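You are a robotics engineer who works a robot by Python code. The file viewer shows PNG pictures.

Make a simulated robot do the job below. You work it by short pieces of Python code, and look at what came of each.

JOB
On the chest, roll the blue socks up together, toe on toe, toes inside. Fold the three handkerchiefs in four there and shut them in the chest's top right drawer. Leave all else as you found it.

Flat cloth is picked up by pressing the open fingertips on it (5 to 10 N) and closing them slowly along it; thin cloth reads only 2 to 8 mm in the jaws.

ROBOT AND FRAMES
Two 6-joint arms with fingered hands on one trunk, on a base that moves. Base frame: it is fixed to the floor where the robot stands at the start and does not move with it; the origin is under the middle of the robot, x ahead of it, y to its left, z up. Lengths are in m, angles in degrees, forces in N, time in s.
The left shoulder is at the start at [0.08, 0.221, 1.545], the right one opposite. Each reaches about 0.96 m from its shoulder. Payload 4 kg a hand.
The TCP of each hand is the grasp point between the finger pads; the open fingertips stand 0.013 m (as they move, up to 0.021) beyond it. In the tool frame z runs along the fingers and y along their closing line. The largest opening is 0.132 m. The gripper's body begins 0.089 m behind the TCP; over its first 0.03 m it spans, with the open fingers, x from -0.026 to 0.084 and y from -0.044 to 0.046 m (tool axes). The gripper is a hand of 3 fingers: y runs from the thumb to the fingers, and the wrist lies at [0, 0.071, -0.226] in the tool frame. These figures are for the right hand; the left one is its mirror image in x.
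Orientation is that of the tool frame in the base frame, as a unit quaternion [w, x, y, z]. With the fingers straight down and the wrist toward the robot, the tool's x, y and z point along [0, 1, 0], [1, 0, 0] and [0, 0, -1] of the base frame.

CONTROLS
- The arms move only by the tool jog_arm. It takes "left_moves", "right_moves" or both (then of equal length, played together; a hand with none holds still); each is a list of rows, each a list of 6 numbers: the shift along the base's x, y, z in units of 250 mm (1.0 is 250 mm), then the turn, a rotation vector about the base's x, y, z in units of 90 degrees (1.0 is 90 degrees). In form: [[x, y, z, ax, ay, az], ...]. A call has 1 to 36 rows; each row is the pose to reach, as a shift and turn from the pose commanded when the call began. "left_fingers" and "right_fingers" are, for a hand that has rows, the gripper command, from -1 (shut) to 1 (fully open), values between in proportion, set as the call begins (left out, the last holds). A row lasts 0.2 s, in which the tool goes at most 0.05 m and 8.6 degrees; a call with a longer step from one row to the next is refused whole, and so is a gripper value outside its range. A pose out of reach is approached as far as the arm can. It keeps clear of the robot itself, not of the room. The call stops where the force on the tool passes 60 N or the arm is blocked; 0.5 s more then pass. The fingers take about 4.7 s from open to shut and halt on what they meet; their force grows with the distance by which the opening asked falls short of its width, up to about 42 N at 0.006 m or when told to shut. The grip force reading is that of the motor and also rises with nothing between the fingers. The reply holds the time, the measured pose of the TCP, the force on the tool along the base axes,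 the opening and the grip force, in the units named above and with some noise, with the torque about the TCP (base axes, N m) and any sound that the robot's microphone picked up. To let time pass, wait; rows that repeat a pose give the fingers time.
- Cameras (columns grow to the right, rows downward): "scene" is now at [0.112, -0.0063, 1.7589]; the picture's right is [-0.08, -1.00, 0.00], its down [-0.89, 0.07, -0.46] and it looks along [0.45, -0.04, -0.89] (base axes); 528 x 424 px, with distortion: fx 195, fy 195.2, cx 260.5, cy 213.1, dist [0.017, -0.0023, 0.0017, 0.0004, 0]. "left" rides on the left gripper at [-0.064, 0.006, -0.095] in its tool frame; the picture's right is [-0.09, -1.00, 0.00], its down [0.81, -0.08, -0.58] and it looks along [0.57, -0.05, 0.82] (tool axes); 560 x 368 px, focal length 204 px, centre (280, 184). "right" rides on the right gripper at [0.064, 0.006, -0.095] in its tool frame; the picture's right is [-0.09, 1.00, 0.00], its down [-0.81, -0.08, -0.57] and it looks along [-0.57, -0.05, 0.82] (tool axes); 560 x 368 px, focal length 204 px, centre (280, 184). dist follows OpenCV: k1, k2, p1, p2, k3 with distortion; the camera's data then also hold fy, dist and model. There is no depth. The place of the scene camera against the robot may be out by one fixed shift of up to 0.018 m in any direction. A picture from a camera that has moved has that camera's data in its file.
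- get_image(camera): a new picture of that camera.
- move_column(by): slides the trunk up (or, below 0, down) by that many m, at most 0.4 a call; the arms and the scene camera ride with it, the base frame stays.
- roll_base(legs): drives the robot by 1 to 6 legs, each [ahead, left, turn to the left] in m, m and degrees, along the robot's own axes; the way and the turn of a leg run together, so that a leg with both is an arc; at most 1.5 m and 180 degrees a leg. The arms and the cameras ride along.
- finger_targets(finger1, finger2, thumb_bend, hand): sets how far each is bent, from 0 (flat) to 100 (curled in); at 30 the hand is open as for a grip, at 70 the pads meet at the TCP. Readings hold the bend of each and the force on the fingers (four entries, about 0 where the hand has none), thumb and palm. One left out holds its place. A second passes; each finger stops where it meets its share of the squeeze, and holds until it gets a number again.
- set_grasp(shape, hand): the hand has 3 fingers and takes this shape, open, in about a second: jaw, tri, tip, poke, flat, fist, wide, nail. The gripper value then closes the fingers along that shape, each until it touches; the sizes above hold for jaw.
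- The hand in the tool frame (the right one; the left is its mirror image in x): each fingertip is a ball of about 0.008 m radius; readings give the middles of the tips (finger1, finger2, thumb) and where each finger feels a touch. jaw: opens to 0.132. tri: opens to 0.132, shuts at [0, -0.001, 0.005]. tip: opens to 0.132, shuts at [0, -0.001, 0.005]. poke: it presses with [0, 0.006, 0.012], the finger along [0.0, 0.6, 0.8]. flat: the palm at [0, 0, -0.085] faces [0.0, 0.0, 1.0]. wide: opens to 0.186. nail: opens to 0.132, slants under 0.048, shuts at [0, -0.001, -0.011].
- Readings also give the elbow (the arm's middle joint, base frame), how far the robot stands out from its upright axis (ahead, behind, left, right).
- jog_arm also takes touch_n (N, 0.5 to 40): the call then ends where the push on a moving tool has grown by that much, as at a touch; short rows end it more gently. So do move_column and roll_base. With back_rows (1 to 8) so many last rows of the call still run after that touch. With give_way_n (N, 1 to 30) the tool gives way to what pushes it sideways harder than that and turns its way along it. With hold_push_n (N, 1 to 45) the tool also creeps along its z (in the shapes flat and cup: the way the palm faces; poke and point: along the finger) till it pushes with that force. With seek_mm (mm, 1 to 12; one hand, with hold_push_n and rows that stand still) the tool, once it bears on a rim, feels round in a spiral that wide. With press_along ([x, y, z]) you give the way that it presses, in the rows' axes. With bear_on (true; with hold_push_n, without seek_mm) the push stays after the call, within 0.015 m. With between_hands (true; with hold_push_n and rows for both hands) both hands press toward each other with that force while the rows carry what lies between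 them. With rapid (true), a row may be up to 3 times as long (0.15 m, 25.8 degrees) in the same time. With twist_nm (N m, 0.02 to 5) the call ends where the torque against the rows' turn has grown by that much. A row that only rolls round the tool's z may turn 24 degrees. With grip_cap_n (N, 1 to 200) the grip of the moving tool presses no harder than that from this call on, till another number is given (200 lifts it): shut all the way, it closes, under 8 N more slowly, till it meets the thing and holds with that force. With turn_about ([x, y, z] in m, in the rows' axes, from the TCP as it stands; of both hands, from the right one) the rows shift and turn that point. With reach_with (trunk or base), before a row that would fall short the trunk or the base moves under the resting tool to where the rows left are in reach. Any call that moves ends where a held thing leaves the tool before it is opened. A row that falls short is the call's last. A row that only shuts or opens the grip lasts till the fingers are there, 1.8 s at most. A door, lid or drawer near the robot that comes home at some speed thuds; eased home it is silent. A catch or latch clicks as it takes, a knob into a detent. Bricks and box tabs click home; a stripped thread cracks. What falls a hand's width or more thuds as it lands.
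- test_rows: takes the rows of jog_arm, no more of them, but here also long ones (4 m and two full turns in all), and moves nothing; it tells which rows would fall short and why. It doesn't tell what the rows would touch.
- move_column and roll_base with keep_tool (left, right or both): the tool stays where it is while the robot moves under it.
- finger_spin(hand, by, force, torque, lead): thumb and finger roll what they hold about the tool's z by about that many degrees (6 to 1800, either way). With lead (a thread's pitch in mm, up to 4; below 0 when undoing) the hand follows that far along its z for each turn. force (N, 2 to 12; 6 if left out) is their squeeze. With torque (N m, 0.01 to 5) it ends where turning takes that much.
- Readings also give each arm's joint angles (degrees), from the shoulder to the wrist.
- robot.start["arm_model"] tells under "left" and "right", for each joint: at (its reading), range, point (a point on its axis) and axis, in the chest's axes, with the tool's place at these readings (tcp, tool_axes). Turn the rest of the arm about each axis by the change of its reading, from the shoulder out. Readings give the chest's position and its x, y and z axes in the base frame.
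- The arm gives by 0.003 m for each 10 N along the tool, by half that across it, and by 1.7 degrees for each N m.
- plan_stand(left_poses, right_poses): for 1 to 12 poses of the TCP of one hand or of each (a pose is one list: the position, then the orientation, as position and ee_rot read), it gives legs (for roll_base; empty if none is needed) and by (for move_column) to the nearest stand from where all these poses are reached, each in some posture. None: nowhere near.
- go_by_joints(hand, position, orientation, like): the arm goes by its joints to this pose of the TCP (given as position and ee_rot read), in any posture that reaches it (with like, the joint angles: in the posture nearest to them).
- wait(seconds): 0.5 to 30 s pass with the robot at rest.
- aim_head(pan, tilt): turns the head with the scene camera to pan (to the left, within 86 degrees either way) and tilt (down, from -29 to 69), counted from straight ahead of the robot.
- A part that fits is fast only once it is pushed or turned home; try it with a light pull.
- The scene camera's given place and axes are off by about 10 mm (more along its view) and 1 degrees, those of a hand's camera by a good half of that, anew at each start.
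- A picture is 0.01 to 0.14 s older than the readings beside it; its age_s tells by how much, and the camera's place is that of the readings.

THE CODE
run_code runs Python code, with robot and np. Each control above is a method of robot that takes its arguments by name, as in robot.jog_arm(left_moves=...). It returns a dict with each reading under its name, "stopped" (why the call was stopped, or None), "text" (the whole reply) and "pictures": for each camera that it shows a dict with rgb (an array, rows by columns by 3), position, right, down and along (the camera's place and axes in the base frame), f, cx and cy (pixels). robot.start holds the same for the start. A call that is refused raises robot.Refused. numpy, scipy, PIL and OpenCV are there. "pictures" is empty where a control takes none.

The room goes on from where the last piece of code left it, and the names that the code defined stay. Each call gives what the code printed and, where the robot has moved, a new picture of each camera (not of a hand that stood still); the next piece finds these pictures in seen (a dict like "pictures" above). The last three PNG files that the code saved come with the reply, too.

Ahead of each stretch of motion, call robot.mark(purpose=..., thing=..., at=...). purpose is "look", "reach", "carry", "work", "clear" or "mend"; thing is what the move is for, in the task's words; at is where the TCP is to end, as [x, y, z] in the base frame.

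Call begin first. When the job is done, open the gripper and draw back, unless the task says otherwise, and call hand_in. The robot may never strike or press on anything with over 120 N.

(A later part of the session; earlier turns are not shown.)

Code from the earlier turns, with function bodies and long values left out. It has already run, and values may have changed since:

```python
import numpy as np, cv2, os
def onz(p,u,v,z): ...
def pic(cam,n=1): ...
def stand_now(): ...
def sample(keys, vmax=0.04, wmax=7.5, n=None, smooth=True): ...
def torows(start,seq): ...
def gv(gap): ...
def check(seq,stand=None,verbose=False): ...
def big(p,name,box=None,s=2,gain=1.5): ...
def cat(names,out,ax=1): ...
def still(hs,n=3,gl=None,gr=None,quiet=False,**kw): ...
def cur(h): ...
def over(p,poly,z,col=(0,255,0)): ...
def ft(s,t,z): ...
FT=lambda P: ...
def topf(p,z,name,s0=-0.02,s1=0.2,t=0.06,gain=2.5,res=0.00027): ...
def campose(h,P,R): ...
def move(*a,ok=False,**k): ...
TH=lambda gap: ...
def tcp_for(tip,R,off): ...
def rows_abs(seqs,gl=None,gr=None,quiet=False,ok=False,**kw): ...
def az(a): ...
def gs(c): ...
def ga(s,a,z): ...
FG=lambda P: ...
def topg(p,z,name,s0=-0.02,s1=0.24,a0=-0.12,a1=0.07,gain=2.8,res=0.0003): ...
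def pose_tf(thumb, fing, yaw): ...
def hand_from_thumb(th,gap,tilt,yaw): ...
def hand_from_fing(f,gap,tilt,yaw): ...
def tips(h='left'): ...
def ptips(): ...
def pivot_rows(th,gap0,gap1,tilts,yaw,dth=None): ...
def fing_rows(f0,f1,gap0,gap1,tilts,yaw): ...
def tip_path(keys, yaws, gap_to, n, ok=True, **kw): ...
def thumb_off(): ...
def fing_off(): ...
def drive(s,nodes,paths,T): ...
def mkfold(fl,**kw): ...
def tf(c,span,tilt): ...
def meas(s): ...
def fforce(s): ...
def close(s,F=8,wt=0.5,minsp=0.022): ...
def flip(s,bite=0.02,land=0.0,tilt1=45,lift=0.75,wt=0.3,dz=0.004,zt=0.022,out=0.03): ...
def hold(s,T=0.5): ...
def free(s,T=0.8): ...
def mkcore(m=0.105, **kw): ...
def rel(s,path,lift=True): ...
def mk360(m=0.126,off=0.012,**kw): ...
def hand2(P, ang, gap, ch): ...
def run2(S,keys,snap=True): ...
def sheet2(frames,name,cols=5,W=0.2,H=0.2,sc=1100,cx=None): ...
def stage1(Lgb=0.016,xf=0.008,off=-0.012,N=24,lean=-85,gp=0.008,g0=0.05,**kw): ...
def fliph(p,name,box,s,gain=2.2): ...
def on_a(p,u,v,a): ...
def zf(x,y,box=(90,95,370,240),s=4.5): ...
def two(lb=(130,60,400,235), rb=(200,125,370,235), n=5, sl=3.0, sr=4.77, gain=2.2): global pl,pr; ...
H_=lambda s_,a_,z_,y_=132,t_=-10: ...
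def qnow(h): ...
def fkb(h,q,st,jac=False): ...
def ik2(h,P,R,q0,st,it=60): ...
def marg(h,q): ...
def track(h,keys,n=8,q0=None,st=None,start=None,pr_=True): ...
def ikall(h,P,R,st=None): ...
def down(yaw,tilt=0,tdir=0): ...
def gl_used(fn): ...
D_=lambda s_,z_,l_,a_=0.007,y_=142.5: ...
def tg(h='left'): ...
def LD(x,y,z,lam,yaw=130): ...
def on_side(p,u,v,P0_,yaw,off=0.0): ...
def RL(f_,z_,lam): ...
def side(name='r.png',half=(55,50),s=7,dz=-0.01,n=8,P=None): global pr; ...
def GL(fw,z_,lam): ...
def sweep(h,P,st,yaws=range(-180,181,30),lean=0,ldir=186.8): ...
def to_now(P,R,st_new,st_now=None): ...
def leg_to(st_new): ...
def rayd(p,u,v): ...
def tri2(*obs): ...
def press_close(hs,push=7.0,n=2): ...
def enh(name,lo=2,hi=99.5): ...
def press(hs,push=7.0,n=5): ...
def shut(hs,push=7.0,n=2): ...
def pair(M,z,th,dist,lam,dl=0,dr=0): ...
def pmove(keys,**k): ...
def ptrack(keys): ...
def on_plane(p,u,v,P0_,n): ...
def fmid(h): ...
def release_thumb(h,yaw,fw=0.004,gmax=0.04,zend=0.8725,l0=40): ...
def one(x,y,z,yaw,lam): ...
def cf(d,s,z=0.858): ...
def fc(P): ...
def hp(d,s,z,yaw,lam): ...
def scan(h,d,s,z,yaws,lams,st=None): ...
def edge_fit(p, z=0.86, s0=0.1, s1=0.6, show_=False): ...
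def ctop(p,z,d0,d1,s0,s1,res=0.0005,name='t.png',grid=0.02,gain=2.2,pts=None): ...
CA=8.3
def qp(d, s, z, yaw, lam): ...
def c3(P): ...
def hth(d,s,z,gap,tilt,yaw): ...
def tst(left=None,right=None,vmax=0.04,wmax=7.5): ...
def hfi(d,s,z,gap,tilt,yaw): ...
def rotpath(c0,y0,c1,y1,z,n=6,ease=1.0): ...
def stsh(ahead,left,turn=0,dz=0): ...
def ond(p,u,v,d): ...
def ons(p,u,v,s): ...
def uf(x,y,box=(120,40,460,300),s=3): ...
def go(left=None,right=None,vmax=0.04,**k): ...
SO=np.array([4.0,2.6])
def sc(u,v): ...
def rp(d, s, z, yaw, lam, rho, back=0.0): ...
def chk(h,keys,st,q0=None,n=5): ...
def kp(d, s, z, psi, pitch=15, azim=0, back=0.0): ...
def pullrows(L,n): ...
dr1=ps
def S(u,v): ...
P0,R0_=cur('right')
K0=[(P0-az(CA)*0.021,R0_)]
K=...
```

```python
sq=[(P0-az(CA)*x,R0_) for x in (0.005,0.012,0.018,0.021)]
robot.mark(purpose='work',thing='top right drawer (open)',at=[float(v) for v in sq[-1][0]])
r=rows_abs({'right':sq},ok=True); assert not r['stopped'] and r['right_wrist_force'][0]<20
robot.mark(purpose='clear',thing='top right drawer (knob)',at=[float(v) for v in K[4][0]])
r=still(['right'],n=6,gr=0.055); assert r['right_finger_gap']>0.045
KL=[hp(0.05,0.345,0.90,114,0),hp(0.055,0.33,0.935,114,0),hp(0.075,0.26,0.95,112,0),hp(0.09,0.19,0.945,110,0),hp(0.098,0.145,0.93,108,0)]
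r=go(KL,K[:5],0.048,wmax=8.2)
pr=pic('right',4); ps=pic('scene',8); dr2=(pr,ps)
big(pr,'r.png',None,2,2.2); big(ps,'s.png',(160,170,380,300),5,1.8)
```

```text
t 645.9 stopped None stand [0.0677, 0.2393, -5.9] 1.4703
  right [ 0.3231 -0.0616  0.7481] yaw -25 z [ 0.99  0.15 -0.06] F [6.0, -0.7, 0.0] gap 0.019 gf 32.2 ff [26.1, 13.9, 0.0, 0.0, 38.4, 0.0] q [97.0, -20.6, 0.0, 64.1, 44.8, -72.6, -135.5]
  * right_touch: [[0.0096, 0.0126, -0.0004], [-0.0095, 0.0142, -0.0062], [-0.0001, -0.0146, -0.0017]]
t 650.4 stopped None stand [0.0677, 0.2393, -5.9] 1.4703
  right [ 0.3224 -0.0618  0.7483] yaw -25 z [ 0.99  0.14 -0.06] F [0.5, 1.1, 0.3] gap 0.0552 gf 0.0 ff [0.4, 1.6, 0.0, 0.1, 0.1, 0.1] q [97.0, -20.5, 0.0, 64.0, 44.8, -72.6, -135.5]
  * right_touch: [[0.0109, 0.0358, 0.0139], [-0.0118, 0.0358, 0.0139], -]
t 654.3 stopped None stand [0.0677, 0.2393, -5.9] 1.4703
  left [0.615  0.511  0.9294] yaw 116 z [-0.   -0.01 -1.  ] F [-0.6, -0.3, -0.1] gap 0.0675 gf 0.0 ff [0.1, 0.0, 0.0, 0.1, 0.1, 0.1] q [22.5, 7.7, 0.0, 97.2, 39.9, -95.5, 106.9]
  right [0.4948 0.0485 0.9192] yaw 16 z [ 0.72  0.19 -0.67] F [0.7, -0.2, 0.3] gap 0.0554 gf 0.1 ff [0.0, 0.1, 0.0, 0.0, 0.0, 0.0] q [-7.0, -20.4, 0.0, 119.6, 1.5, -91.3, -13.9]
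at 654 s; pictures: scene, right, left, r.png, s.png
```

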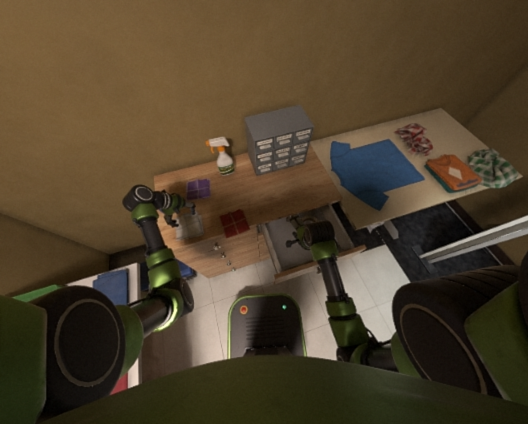

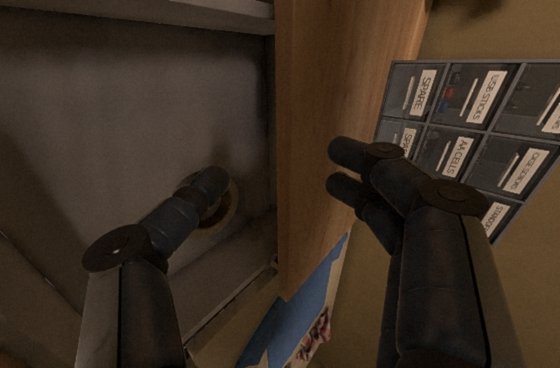

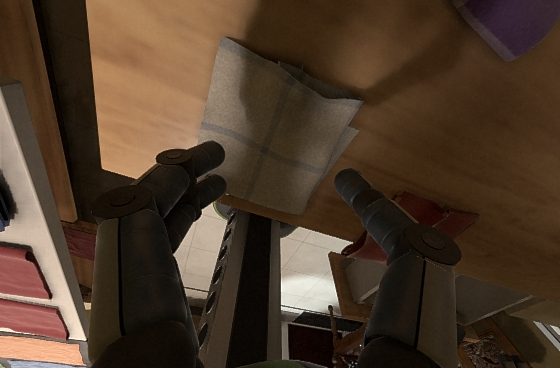

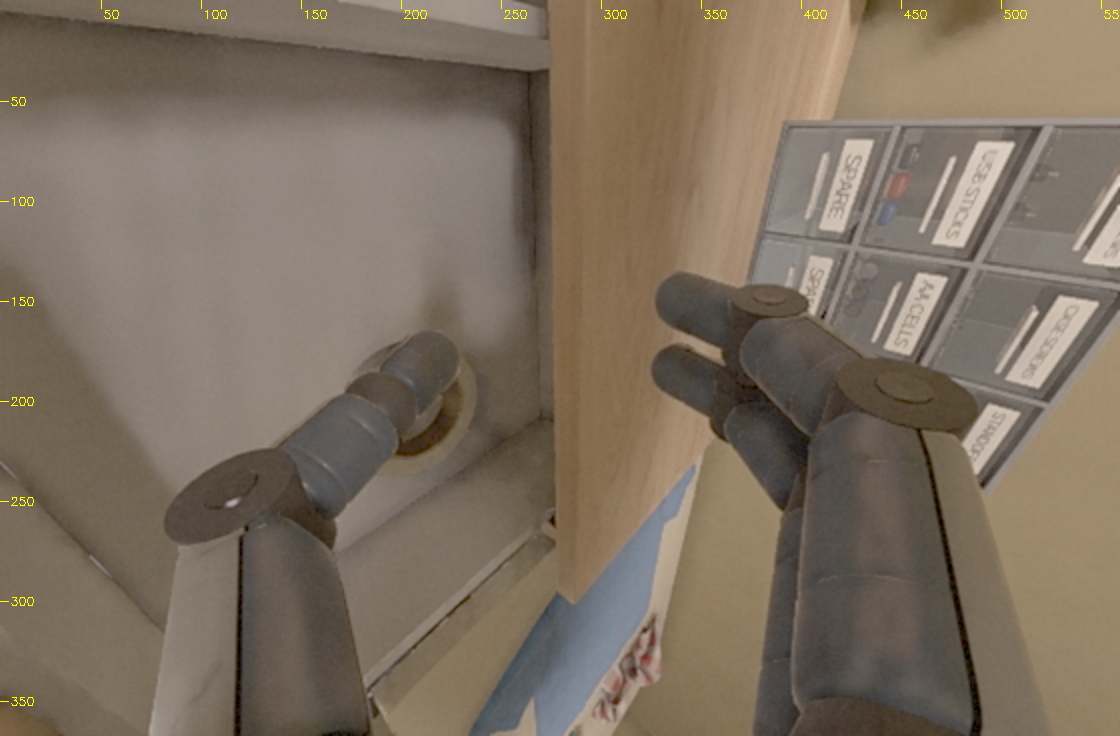

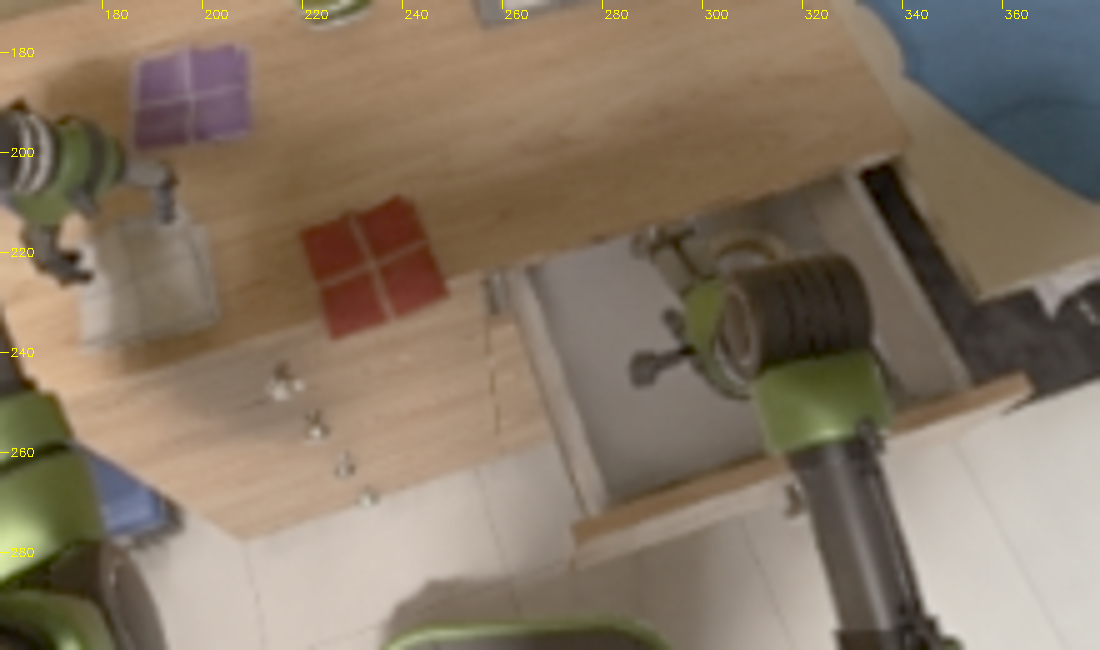

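```python
pr,ps=dr2
print('cam',c3(pr['position']))
for z in (0.67,0.68,0.69,0.70,0.71):
    print(z,'R floor: hand',c3(onz(pr,270,209,z))[:2],c3(onz(pr,168,275,z))[:2],'scene',c3(onz(dr1,320-SO[0],209-SO[1],z))[:2],c3(onz(dr1,338.5-SO[0],245.5-SO[1],z))[:2],'| front floor',c3(onz(pr,1,231,z))[:2],c3(onz(pr,80,316,z))[:2],'back',c3(onz(pr,265,40,z))[:2],'tape',c3(onz(pr,205,203,z+0.02))[:2],c3(onz(dr1,307.5-SO[0],222-SO[1],z+0.02))[:2])
for z in (0.78,0.79,0.80,0.81,0.82):
    print(z,'L wall top inner',c3(onz(pr,265,35,z))[:2],c3(onz(pr,20,10,z))[:2],'outer',c3(onz(pr,270,19,z))[:2],c3(onz(pr,175,1,z))[:2],'R wall top',c3(onz(pr,270,265,z))[:2],c3(onz(pr,188,343,z))[:2],'scene L',c3(onz(ps,266.5-SO[0],224-SO[1],z))[:2],c3(onz(ps,281-SO[0],270-SO[1],z))[:2],'scene R',c3(onz(ps,329.5-SO[0],204-SO[1],z))[:2])
print('front top',c3(onz(pr,10,358,0.834)),c3(onz(ps,275-SO[0],273.5-SO[1],0.834)))
big(pr,'r.png',(0,0,300,368),3,2.6); enh('r.png',1,99)
```

```text
cam [-0.1614  0.5284  0.9861]
0.67 R floor: hand [0.1451 0.8618] [-0.1227  0.8615] scene [0.0568 0.8586] [-0.179   0.8536] | front floor [-0.2373  0.6729] [-0.2372  0.834 ] back [0.1487 0.4897] tape [-0.0329  0.7376] [-0.0053  0.7455]
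0.68 R floor: hand [0.1354 0.8512] [-0.1239  0.851 ] scene [0.0525 0.8538] [-0.1809  0.8488] | front floor [-0.2349  0.6683] [-0.2348  0.8243] back [0.1389 0.4909] tape [-0.0372  0.7305] [-0.009   0.7417]
0.69 R floor: hand [0.1257 0.8407] [-0.1251  0.8405] scene [0.0483 0.849 ] [-0.1829  0.844 ] | front floor [-0.2325  0.6637] [-0.2324  0.8146] back [0.1291 0.4921] tape [-0.0416  0.7234] [-0.0127  0.7379]
0.7 R floor: hand [0.116  0.8301] [-0.1264  0.8299] scene [0.0441 0.8441] [-0.1848  0.8392] | front floor [-0.2301  0.6592] [-0.23   0.805] back [0.1193 0.4934] tape [-0.0459  0.7164] [-0.0164  0.7341]
0.71 R floor: hand [0.1063 0.8196] [-0.1276  0.8194] scene [0.0398 0.8393] [-0.1867  0.8344] | front floor [-0.2277  0.6546] [-0.2276  0.7953] back [0.1095 0.4946] tape [-0.0502  0.7093] [-0.0201  0.7303]
0.78 L wall top inner [0.0411 0.4985] [-0.1494  0.501 ] outer [0.0499 0.483 ] [-0.0583  0.4836] R wall top [0.0323 0.8873] [-0.1479  0.8971] scene L [0.0173 0.508 ] [-0.2212  0.4966] scene R [0.022  0.8666]
0.79 L wall top inner [0.0313 0.4999] [-0.15    0.5023] outer [0.0397 0.4852] [-0.0633  0.4858] R wall top [0.0229 0.8699] [-0.1485  0.8792] scene L [0.013  0.5065] [-0.2228  0.4952] scene R [0.0176 0.8611]
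0.8 L wall top inner [0.0215 0.5014] [-0.1505  0.5037] outer [0.0294 0.4874] [-0.0683  0.488 ] R wall top [0.0135 0.8525] [-0.1492  0.8613] scene L [0.0087 0.5049] [-0.2245  0.4937] scene R [0.0132 0.8555]
0.81 L wall top inner [0.0116 0.5028] [-0.1511  0.505 ] outer [0.0192 0.4896] [-0.0733  0.4901] R wall top [0.0041 0.8351] [-0.1498  0.8434] scene L [0.0043 0.5033] [-0.2262  0.4923] scene R [0.0088 0.85  ]
0.82 L wall top inner [0.0018 0.5043] [-0.1517  0.5063] outer [0.0089 0.4918] [-0.0783  0.4923] R wall top [-0.0053  0.8177] [-0.1505  0.8255] scene L [0.     0.5018] [-0.2279  0.4908] scene R [0.0045 0.8445]
front top [-0.2291  0.675   0.834 ] [-0.2358  0.4595  0.834 ]
at 654 s; pictures: r.png
```

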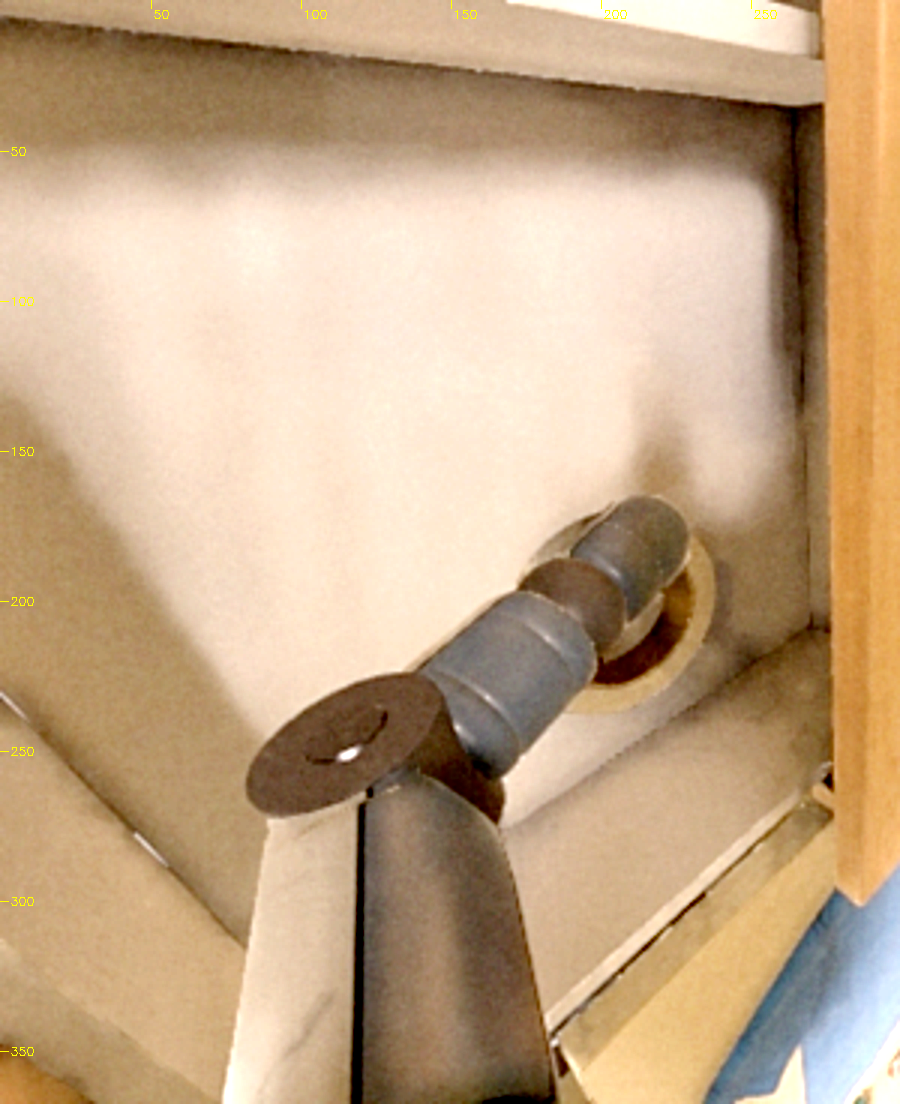

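```python
K=[kp(-0.075,0.435,0.897,180,31,0),kp(-0.052,0.352,0.873,180,22,0),kp(-0.034,0.349,0.867,180,20,0)]
robot.mark(purpose='reach',thing='red handkerchief (folded)',at=[float(v) for v in kp(-0.006,0.349,0.866,180,20)[0]])
r=go(None,K,0.04,gr=0.04)
pr=pic('right',4); pl=pic('left',3); ps=pic('scene',6)
big(pr,'r.png',(150,40,420,290),3.8,2.6); big(pl,'l.png',(320,160,500,300),5,2.4)
ctop(ps,0.868,-0.08,0.14,0.26,0.48,0.0004,'t.png',gain=1.8)
print([c3(t) for t in tips('right')])
```

```text
t 656.6 stopped None stand [0.0677, 0.2393, -5.9] 1.4703
  right [0.5105 0.2901 0.8697] yaw 8 z [ 0.93  0.13 -0.34] F [1.0, 0.5, 0.5] gap 0.0392 gf 0.1 ff [0.1, 0.0, 0.0, 0.1, 0.1, 0.1] q [-57.9, -8.4, 0.0, 91.3, -23.3, -62.2, 51.2]
[array([-0.0233,  0.3366,  0.8944]), array([-0.0229,  0.3598,  0.8946]), array([-0.0429,  0.3486,  0.8417])]
at 657 s; pictures: scene, right, r.png, l.png, t.png
```

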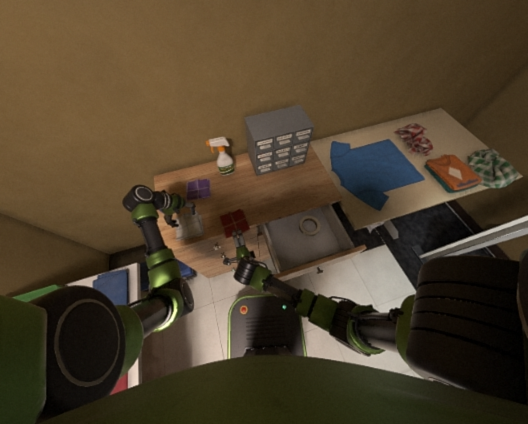

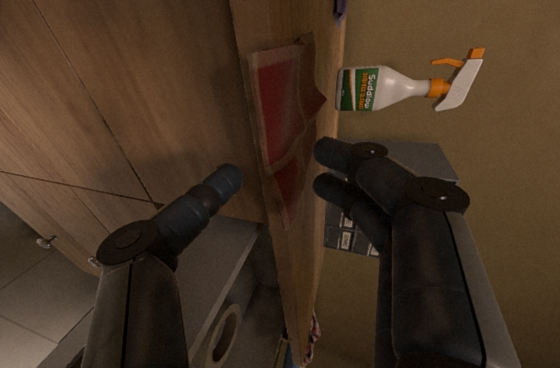

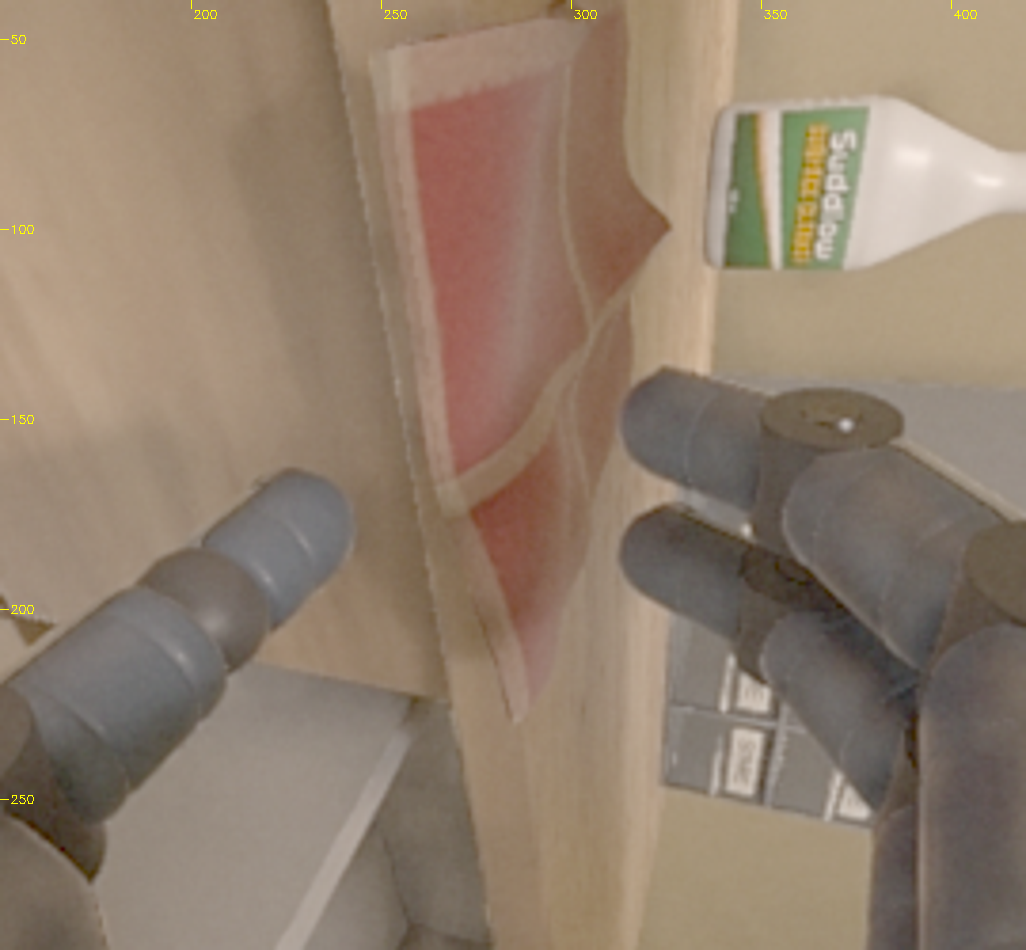

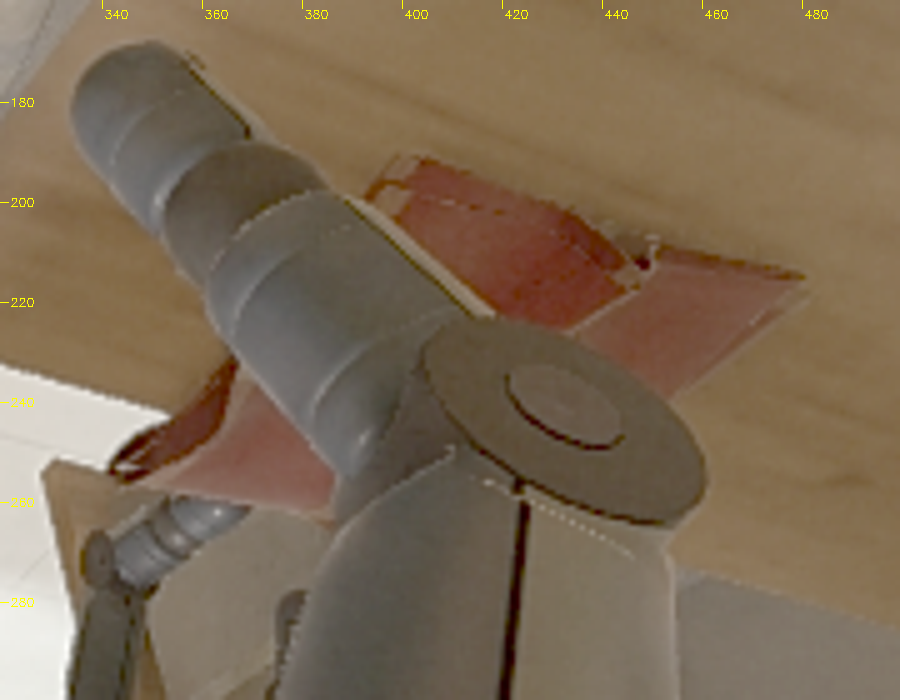

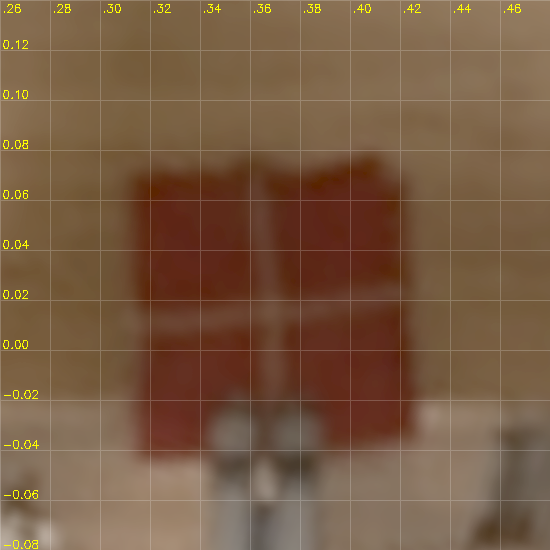

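```python
print([ons(pr,268+2.2,171+3.6,s) for s in (0.346,0.35,0.354)], 'slab lower lip',ond(pr,260+2.2,171+3.6,0.003))
rowsd=[(-0.024,0.864),(-0.013,0.861),(-0.005,0.860),(-0.003,0.860),(-0.004,0.861),(-0.005,0.862),(-0.0065,0.863),(-0.007,0.864),(-0.007,0.864)]
for (d,z),gp in zip(rowsd,[.035,.029,.024,.018,.012,.007,.004,.004,.004]):
    P,R=kp(d,0.349,z,180,20); print(c3(P+R@np.array([0,-(gp/2+0.008),0.0045])),c3(P+R@np.array([0,gp/2+0.008,0.005])))
```

```text
[array([-0.0352,  0.346 ,  0.8625]), array([-0.0295,  0.35  ,  0.8597]), array([-0.0238,  0.354 ,  0.8568])] slab lower lip [0.003  0.3737 0.8362]
[-0.0332  0.349   0.8402] [-0.0153  0.349   0.888 ]
[-0.0212  0.349   0.84  ] [-0.0053  0.349   0.8821]
[-0.0123  0.349   0.8414] [0.0018 0.349  0.8788]
[-0.0093  0.349   0.8442] [0.0028 0.349  0.876 ]
[-0.0093  0.349   0.848 ] [0.0008 0.349  0.8742]
[-0.0094  0.349   0.8514] [-0.0011  0.349   0.8728]
[-0.0104  0.349   0.8538] [-0.0031  0.349   0.8724]
[-0.0109  0.349   0.8548] [-0.0036  0.349   0.8734]
[-0.0109  0.349   0.8548] [-0.0036  0.349   0.8734]
at 657 s; pictures: none, as the robot has not moved
```

```python
seq=[kp(d-0.002,0.349,z,180,20) for d,z in rowsd]
r=rows_abs({'right':seq},gr=0.0,grip_cap_n=20)
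pr=pic('right',3); pl=pic('left',3)
big(pr,'r.png',(150,20,420,270),3.8,2.6); big(pl,'l.png',(320,160,500,310),5,2.4)
print([c3(t) for t in tips('right')])
```

```text
t 659.0 stopped None stand [0.0677, 0.2393, -5.9] 1.4704
  right [0.5339 0.2933 0.8679] yaw 8 z [ 0.93  0.13 -0.34] F [1.4, 0.3, 6.1] gap 0.0 gf 20.3 ff [0.0, 0.0, 0.1, 0.1, 1.3, 0.0] q [-55.1, -5.7, 0.0, 88.1, -22.5, -60.6, 48.5]
  * right_touch: [-, -, [0.0012, -0.0084, 0.0163]]
[array([-0.0037,  0.3368,  0.8727]), array([-0.0039,  0.3604,  0.8733]), array([-0.0111,  0.3489,  0.8599])]
at 659 s; pictures: scene, right, r.png, l.png
```

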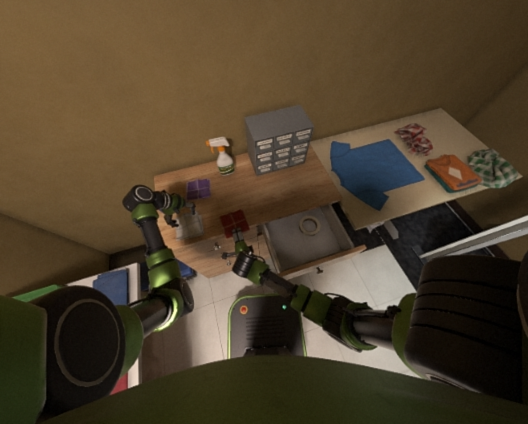

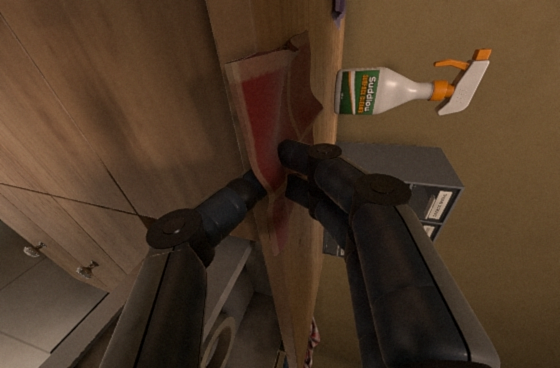

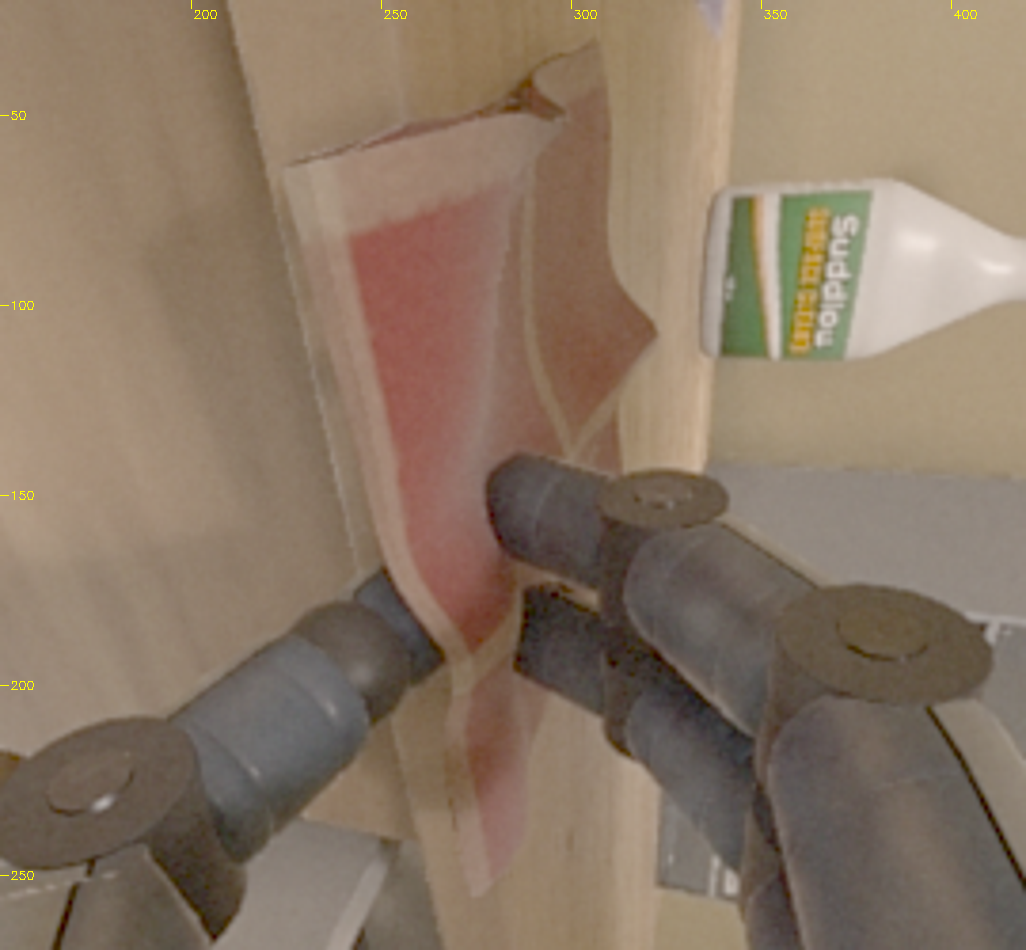

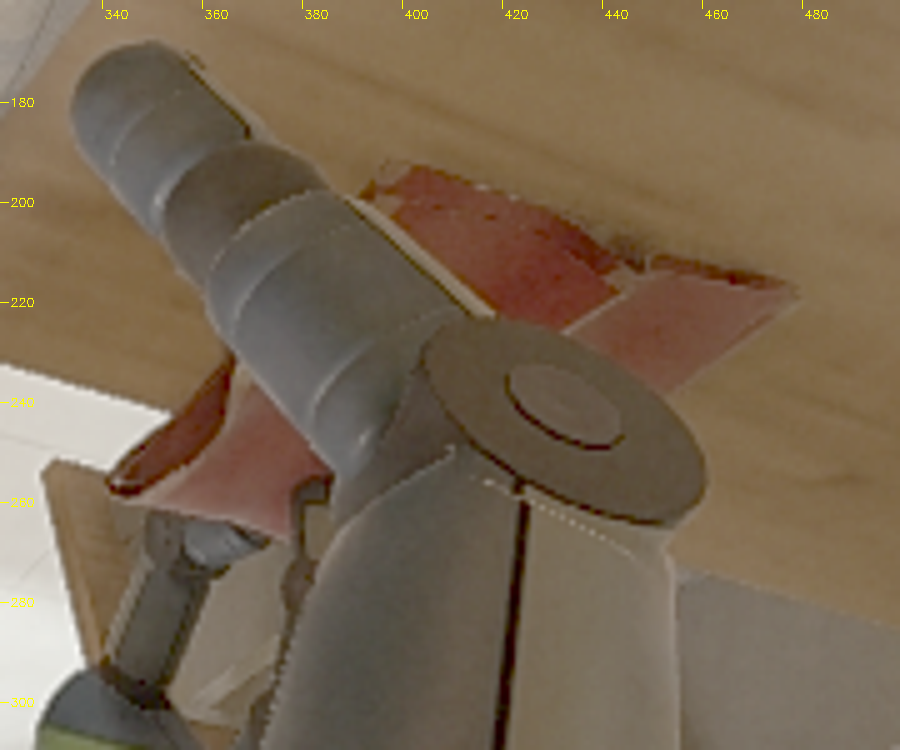

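```python
KR=[qp(-0.007,0.349,0.888,0,-66),qp(0.002,0.36,0.945,-3,-52),qp(-0.02,0.43,0.985,-16,-44),qp(-0.095,0.62,0.975,-58,-38),qp(-0.145,0.755,0.93,-86,-31),qp(-0.155,0.775,0.84,-90,-28)]
print(tst(None,KR,0.04)); o=track('right',KR)
pl=pic('left',6); big(pl,'l.png',(170,20,390,240),4.5,2.0); enh('l.png',1,99.8)
ctop(pl,0.866,0.0,0.17,0.05,0.23,0.00022,'t.png',gain=2.0); enh('t.png',1,99.8)
```

```text
every row is in reach
   right [0.536 0.293 0.89 ] [-53  -5  94 -17 -69  43] err 0.000 dq 2 margin 46 elbow [0.13 0.02 1.09] wrist [0.36 0.27 1.05]
   right [0.547 0.284 0.948] [-48   1 103  -7 -94  35] err 0.000 dq 3 margin 21 elbow [0.16 0.04 1.1 ] wrist [0.41 0.27 1.14]
   right [0.536 0.212 0.989] [ -41    1  113   -3 -111   42] err 0.000 dq 2 margin 4 elbow [0.16 0.04 1.1 ] wrist [0.43 0.23 1.2 ]
   right [0.491 0.015 0.979] [ -18   -7  122    2 -115   62] err 0.000 dq 4 margin -0 elbow [0.12 0.01 1.09] wrist [0.44 0.08 1.2 ]
   right [ 0.462 -0.126  0.934] [   9   -6  114    9 -112   66] err 0.000 dq 3 margin 0 elbow [0.12 0.01 1.09] wrist [ 0.45 -0.07  1.16]
   right [ 0.455 -0.147  0.844] [ 14  -6  99  11 -99  63] err 0.000 dq 2 margin 5 elbow [0.13 0.01 1.09] wrist [ 0.45 -0.1   1.08]
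at 659 s; pictures: scene, l.png, t.png
```

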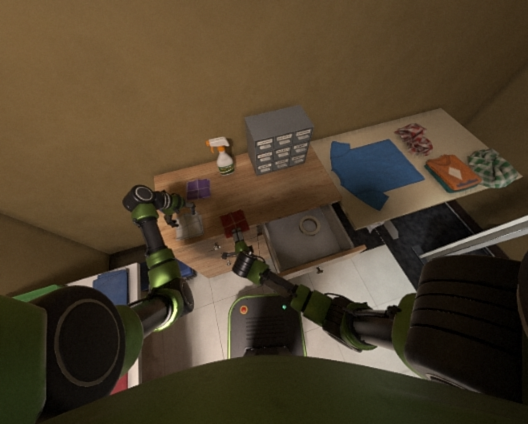

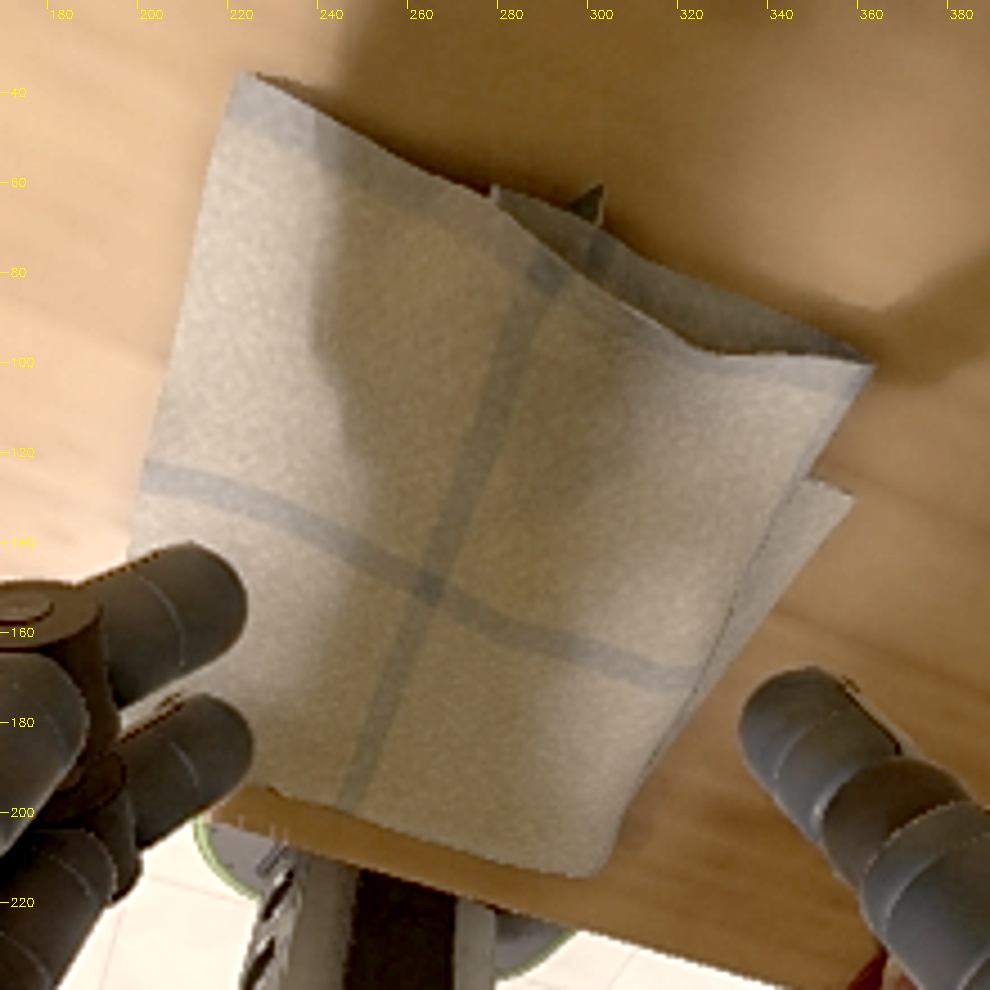

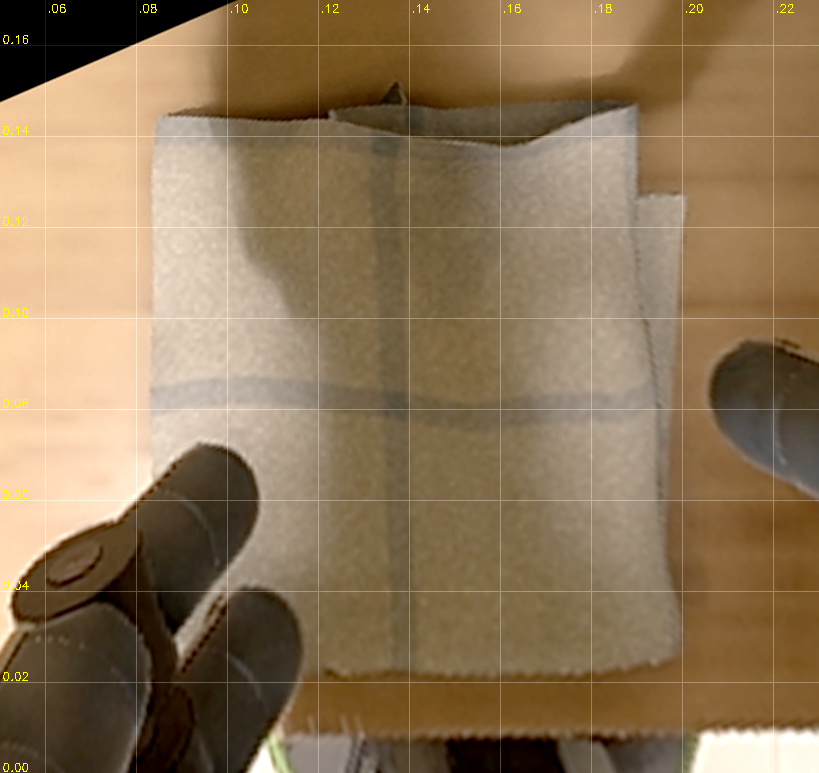

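```python
KR=[qp(-0.007,0.349,0.888,0,-66),qp(0.002,0.36,0.945,-3,-53),qp(-0.02,0.43,0.982,-16,-47),qp(-0.095,0.62,0.972,-58,-42),qp(-0.145,0.745,0.925,-86,-35),qp(-0.155,0.77,0.84,-90,-29)]
KL=[hp(0.097,0.144,0.925,108,0),hp(0.096,0.142,0.915,108,0),hp(0.095,0.14,0.905,108,0),hp(0.094,0.139,0.895,108,0),hp(0.094,0.139,0.888,108,0),hp(0.094,0.139,0.883,108,0)]
robot.mark(purpose='carry',thing='red handkerchief (into the drawer)',at=[float(v) for v in qp(-0.165,0.725,0.72,-90,-32)[0]])
r=go(KL,KR,0.036)
pr=pic('right',3); ps=pic('scene',6); dr3=(pr,ps)
big(pr,'r.png',None,2,2.6); big(ps,'s.png',(240,170,390,300),7,1.8)
```

```text
t 663.4 stopped None stand [0.0677, 0.2393, -5.9] 1.4703
  left [0.6095 0.517  0.8827] yaw 116 z [-0.   -0.01 -1.  ] F [-0.8, 0.4, 0.7] gap 0.0675 gf 0.1 ff [0.1, 0.0, 0.0, 0.0, 0.0, 0.0] q [23.5, 6.6, 0.0, 90.9, 39.8, -90.4, 101.3]
  right [ 0.4546 -0.1424  0.8447] yaw -82 z [ 0.07 -0.48 -0.87] F [-0.3, -0.2, -0.6] gap 0.0 gf 19.8 ff [0.1, 0.0, 0.0, 0.0, 0.1, 0.0] q [12.9, -7.0, 0.0, 100.6, 9.7, -98.3, 64.1]
at 664 s; pictures: scene, right, left, r.png, s.png
```

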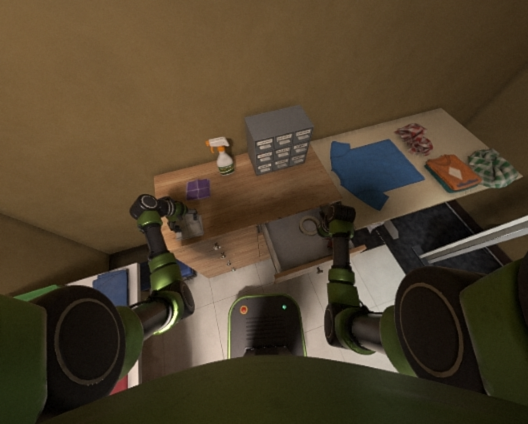

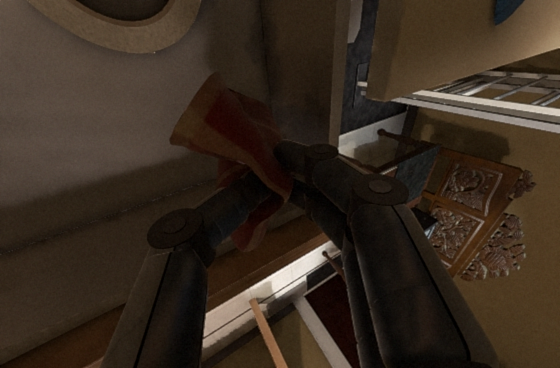

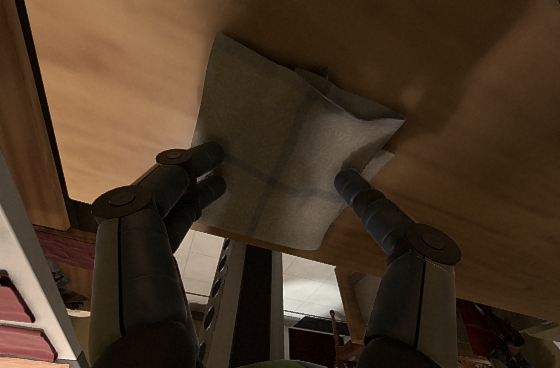

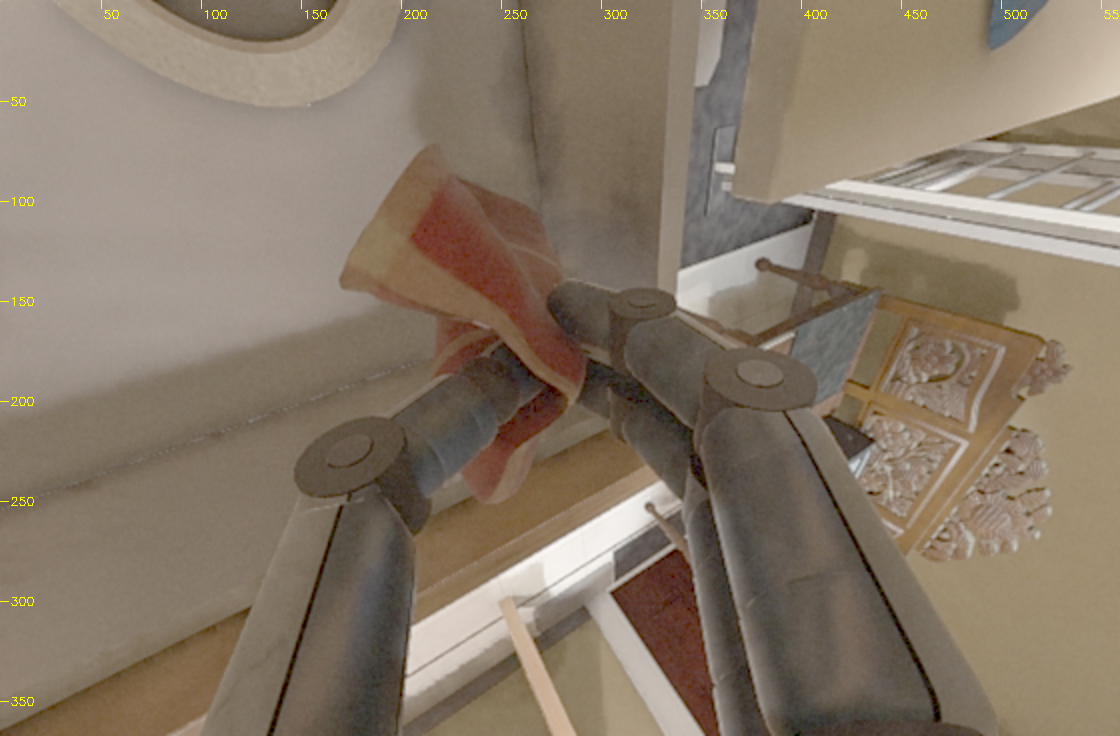

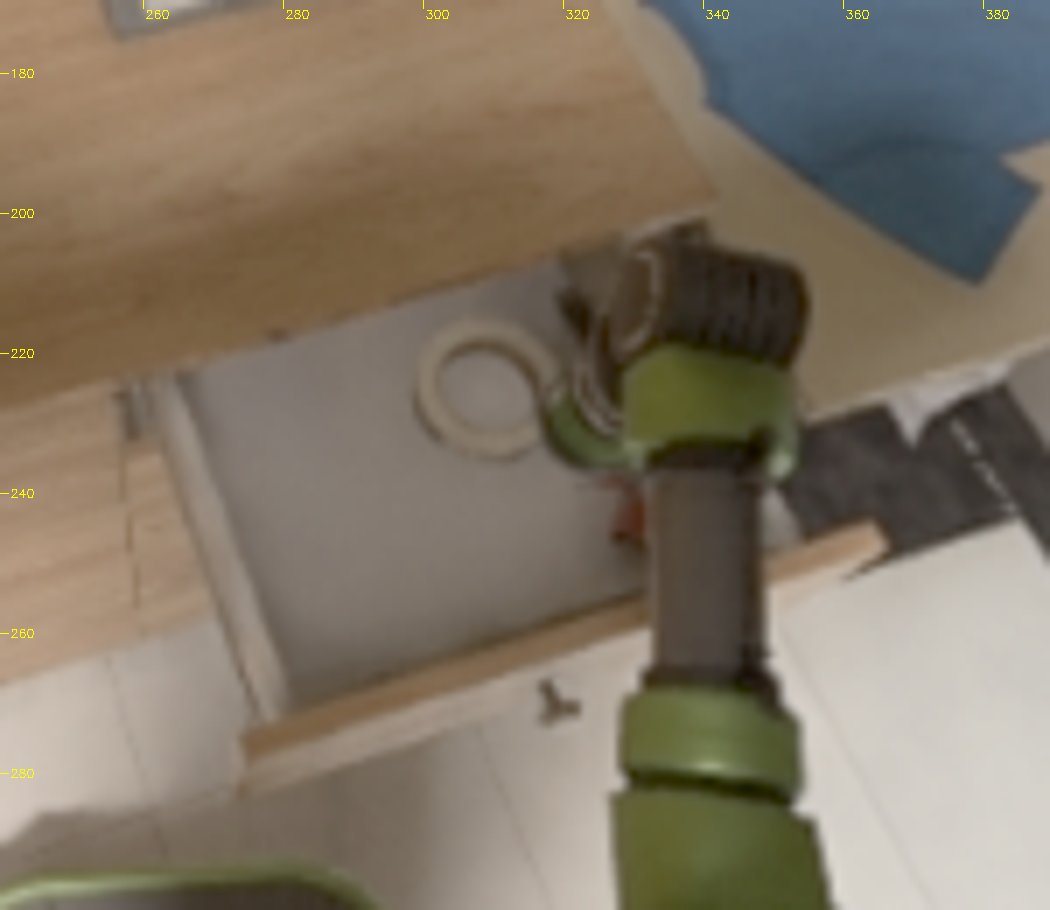

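```python
pa=dr2[0]; pb=dr3[0]; print(c3(pb['position']))
for z in (0.68,0.69,0.70,0.71):
    print(z,'R floor',c3(onz(pa,168+1,275+2,z))[1],c3(onz(pb,261+1,10+2,z))[:2],c3(onz(pb,271+1,115+2,z))[:2],'front',c3(onz(pa,80+1,316+2,z))[0],c3(onz(pb,5+1,252+2,z))[:2],c3(onz(pb,208+1,182+2,z))[:2],'tape near',c3(onz(pb,140,53,z+0.02))[:2])
for z in (0.79,0.80,0.81,0.82): print(z,'R top inner',c3(onz(pb,334,30,z))[:2],c3(onz(pb,329,140,z))[:2],c3(onz(pa,188,340,z))[:2],'box front top',c3(onz(pb,10,364,z))[:2],c3(onz(pb,120,305,z))[:2])
big(pb,'r.png',(150,50,330,270),5,2.8); enh('r.png',1,97)
```

```text
[-0.0914  0.726   0.9298]
0.68 R floor 0.8568 [-0.0652  0.8467] [-0.1738  0.8444] front -0.2354 [-0.2387  0.5369] [-0.2396  0.7398] tape near [-0.0889  0.7224]
0.69 R floor 0.8461 [-0.0663  0.8419] [-0.1705  0.8396] front -0.2329 [-0.2328  0.5445] [-0.2337  0.7392] tape near [-0.089   0.7226]
0.7 R floor 0.8353 [-0.0673  0.8371] [-0.1672  0.8349] front -0.2305 [-0.2269  0.5521] [-0.2278  0.7387] tape near [-0.0892  0.7227]
0.71 R floor 0.8246 [-0.0684  0.8322] [-0.1639  0.8302] front -0.2281 [-0.221   0.5596] [-0.2218  0.7381] tape near [-0.0893  0.7229]
0.79 R top inner [-0.0887  0.8486] [-0.1722  0.8488] [-0.147   0.8728] box front top [-0.2592  0.5676] [-0.2538  0.6377]
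0.8 R top inner [-0.0889  0.8398] [-0.1664  0.84  ] [-0.1477  0.8553] box front top [-0.2472  0.5789] [-0.2422  0.644 ]
0.81 R top inner [-0.0891  0.831 ] [-0.1606  0.8312] [-0.1484  0.8377] box front top [-0.2352  0.5902] [-0.2306  0.6503]
0.82 R top inner [-0.0893  0.8223] [-0.1548  0.8224] [-0.1492  0.8201] box front top [-0.2232  0.6016] [-0.2189  0.6567]
at 664 s; pictures: r.png
```

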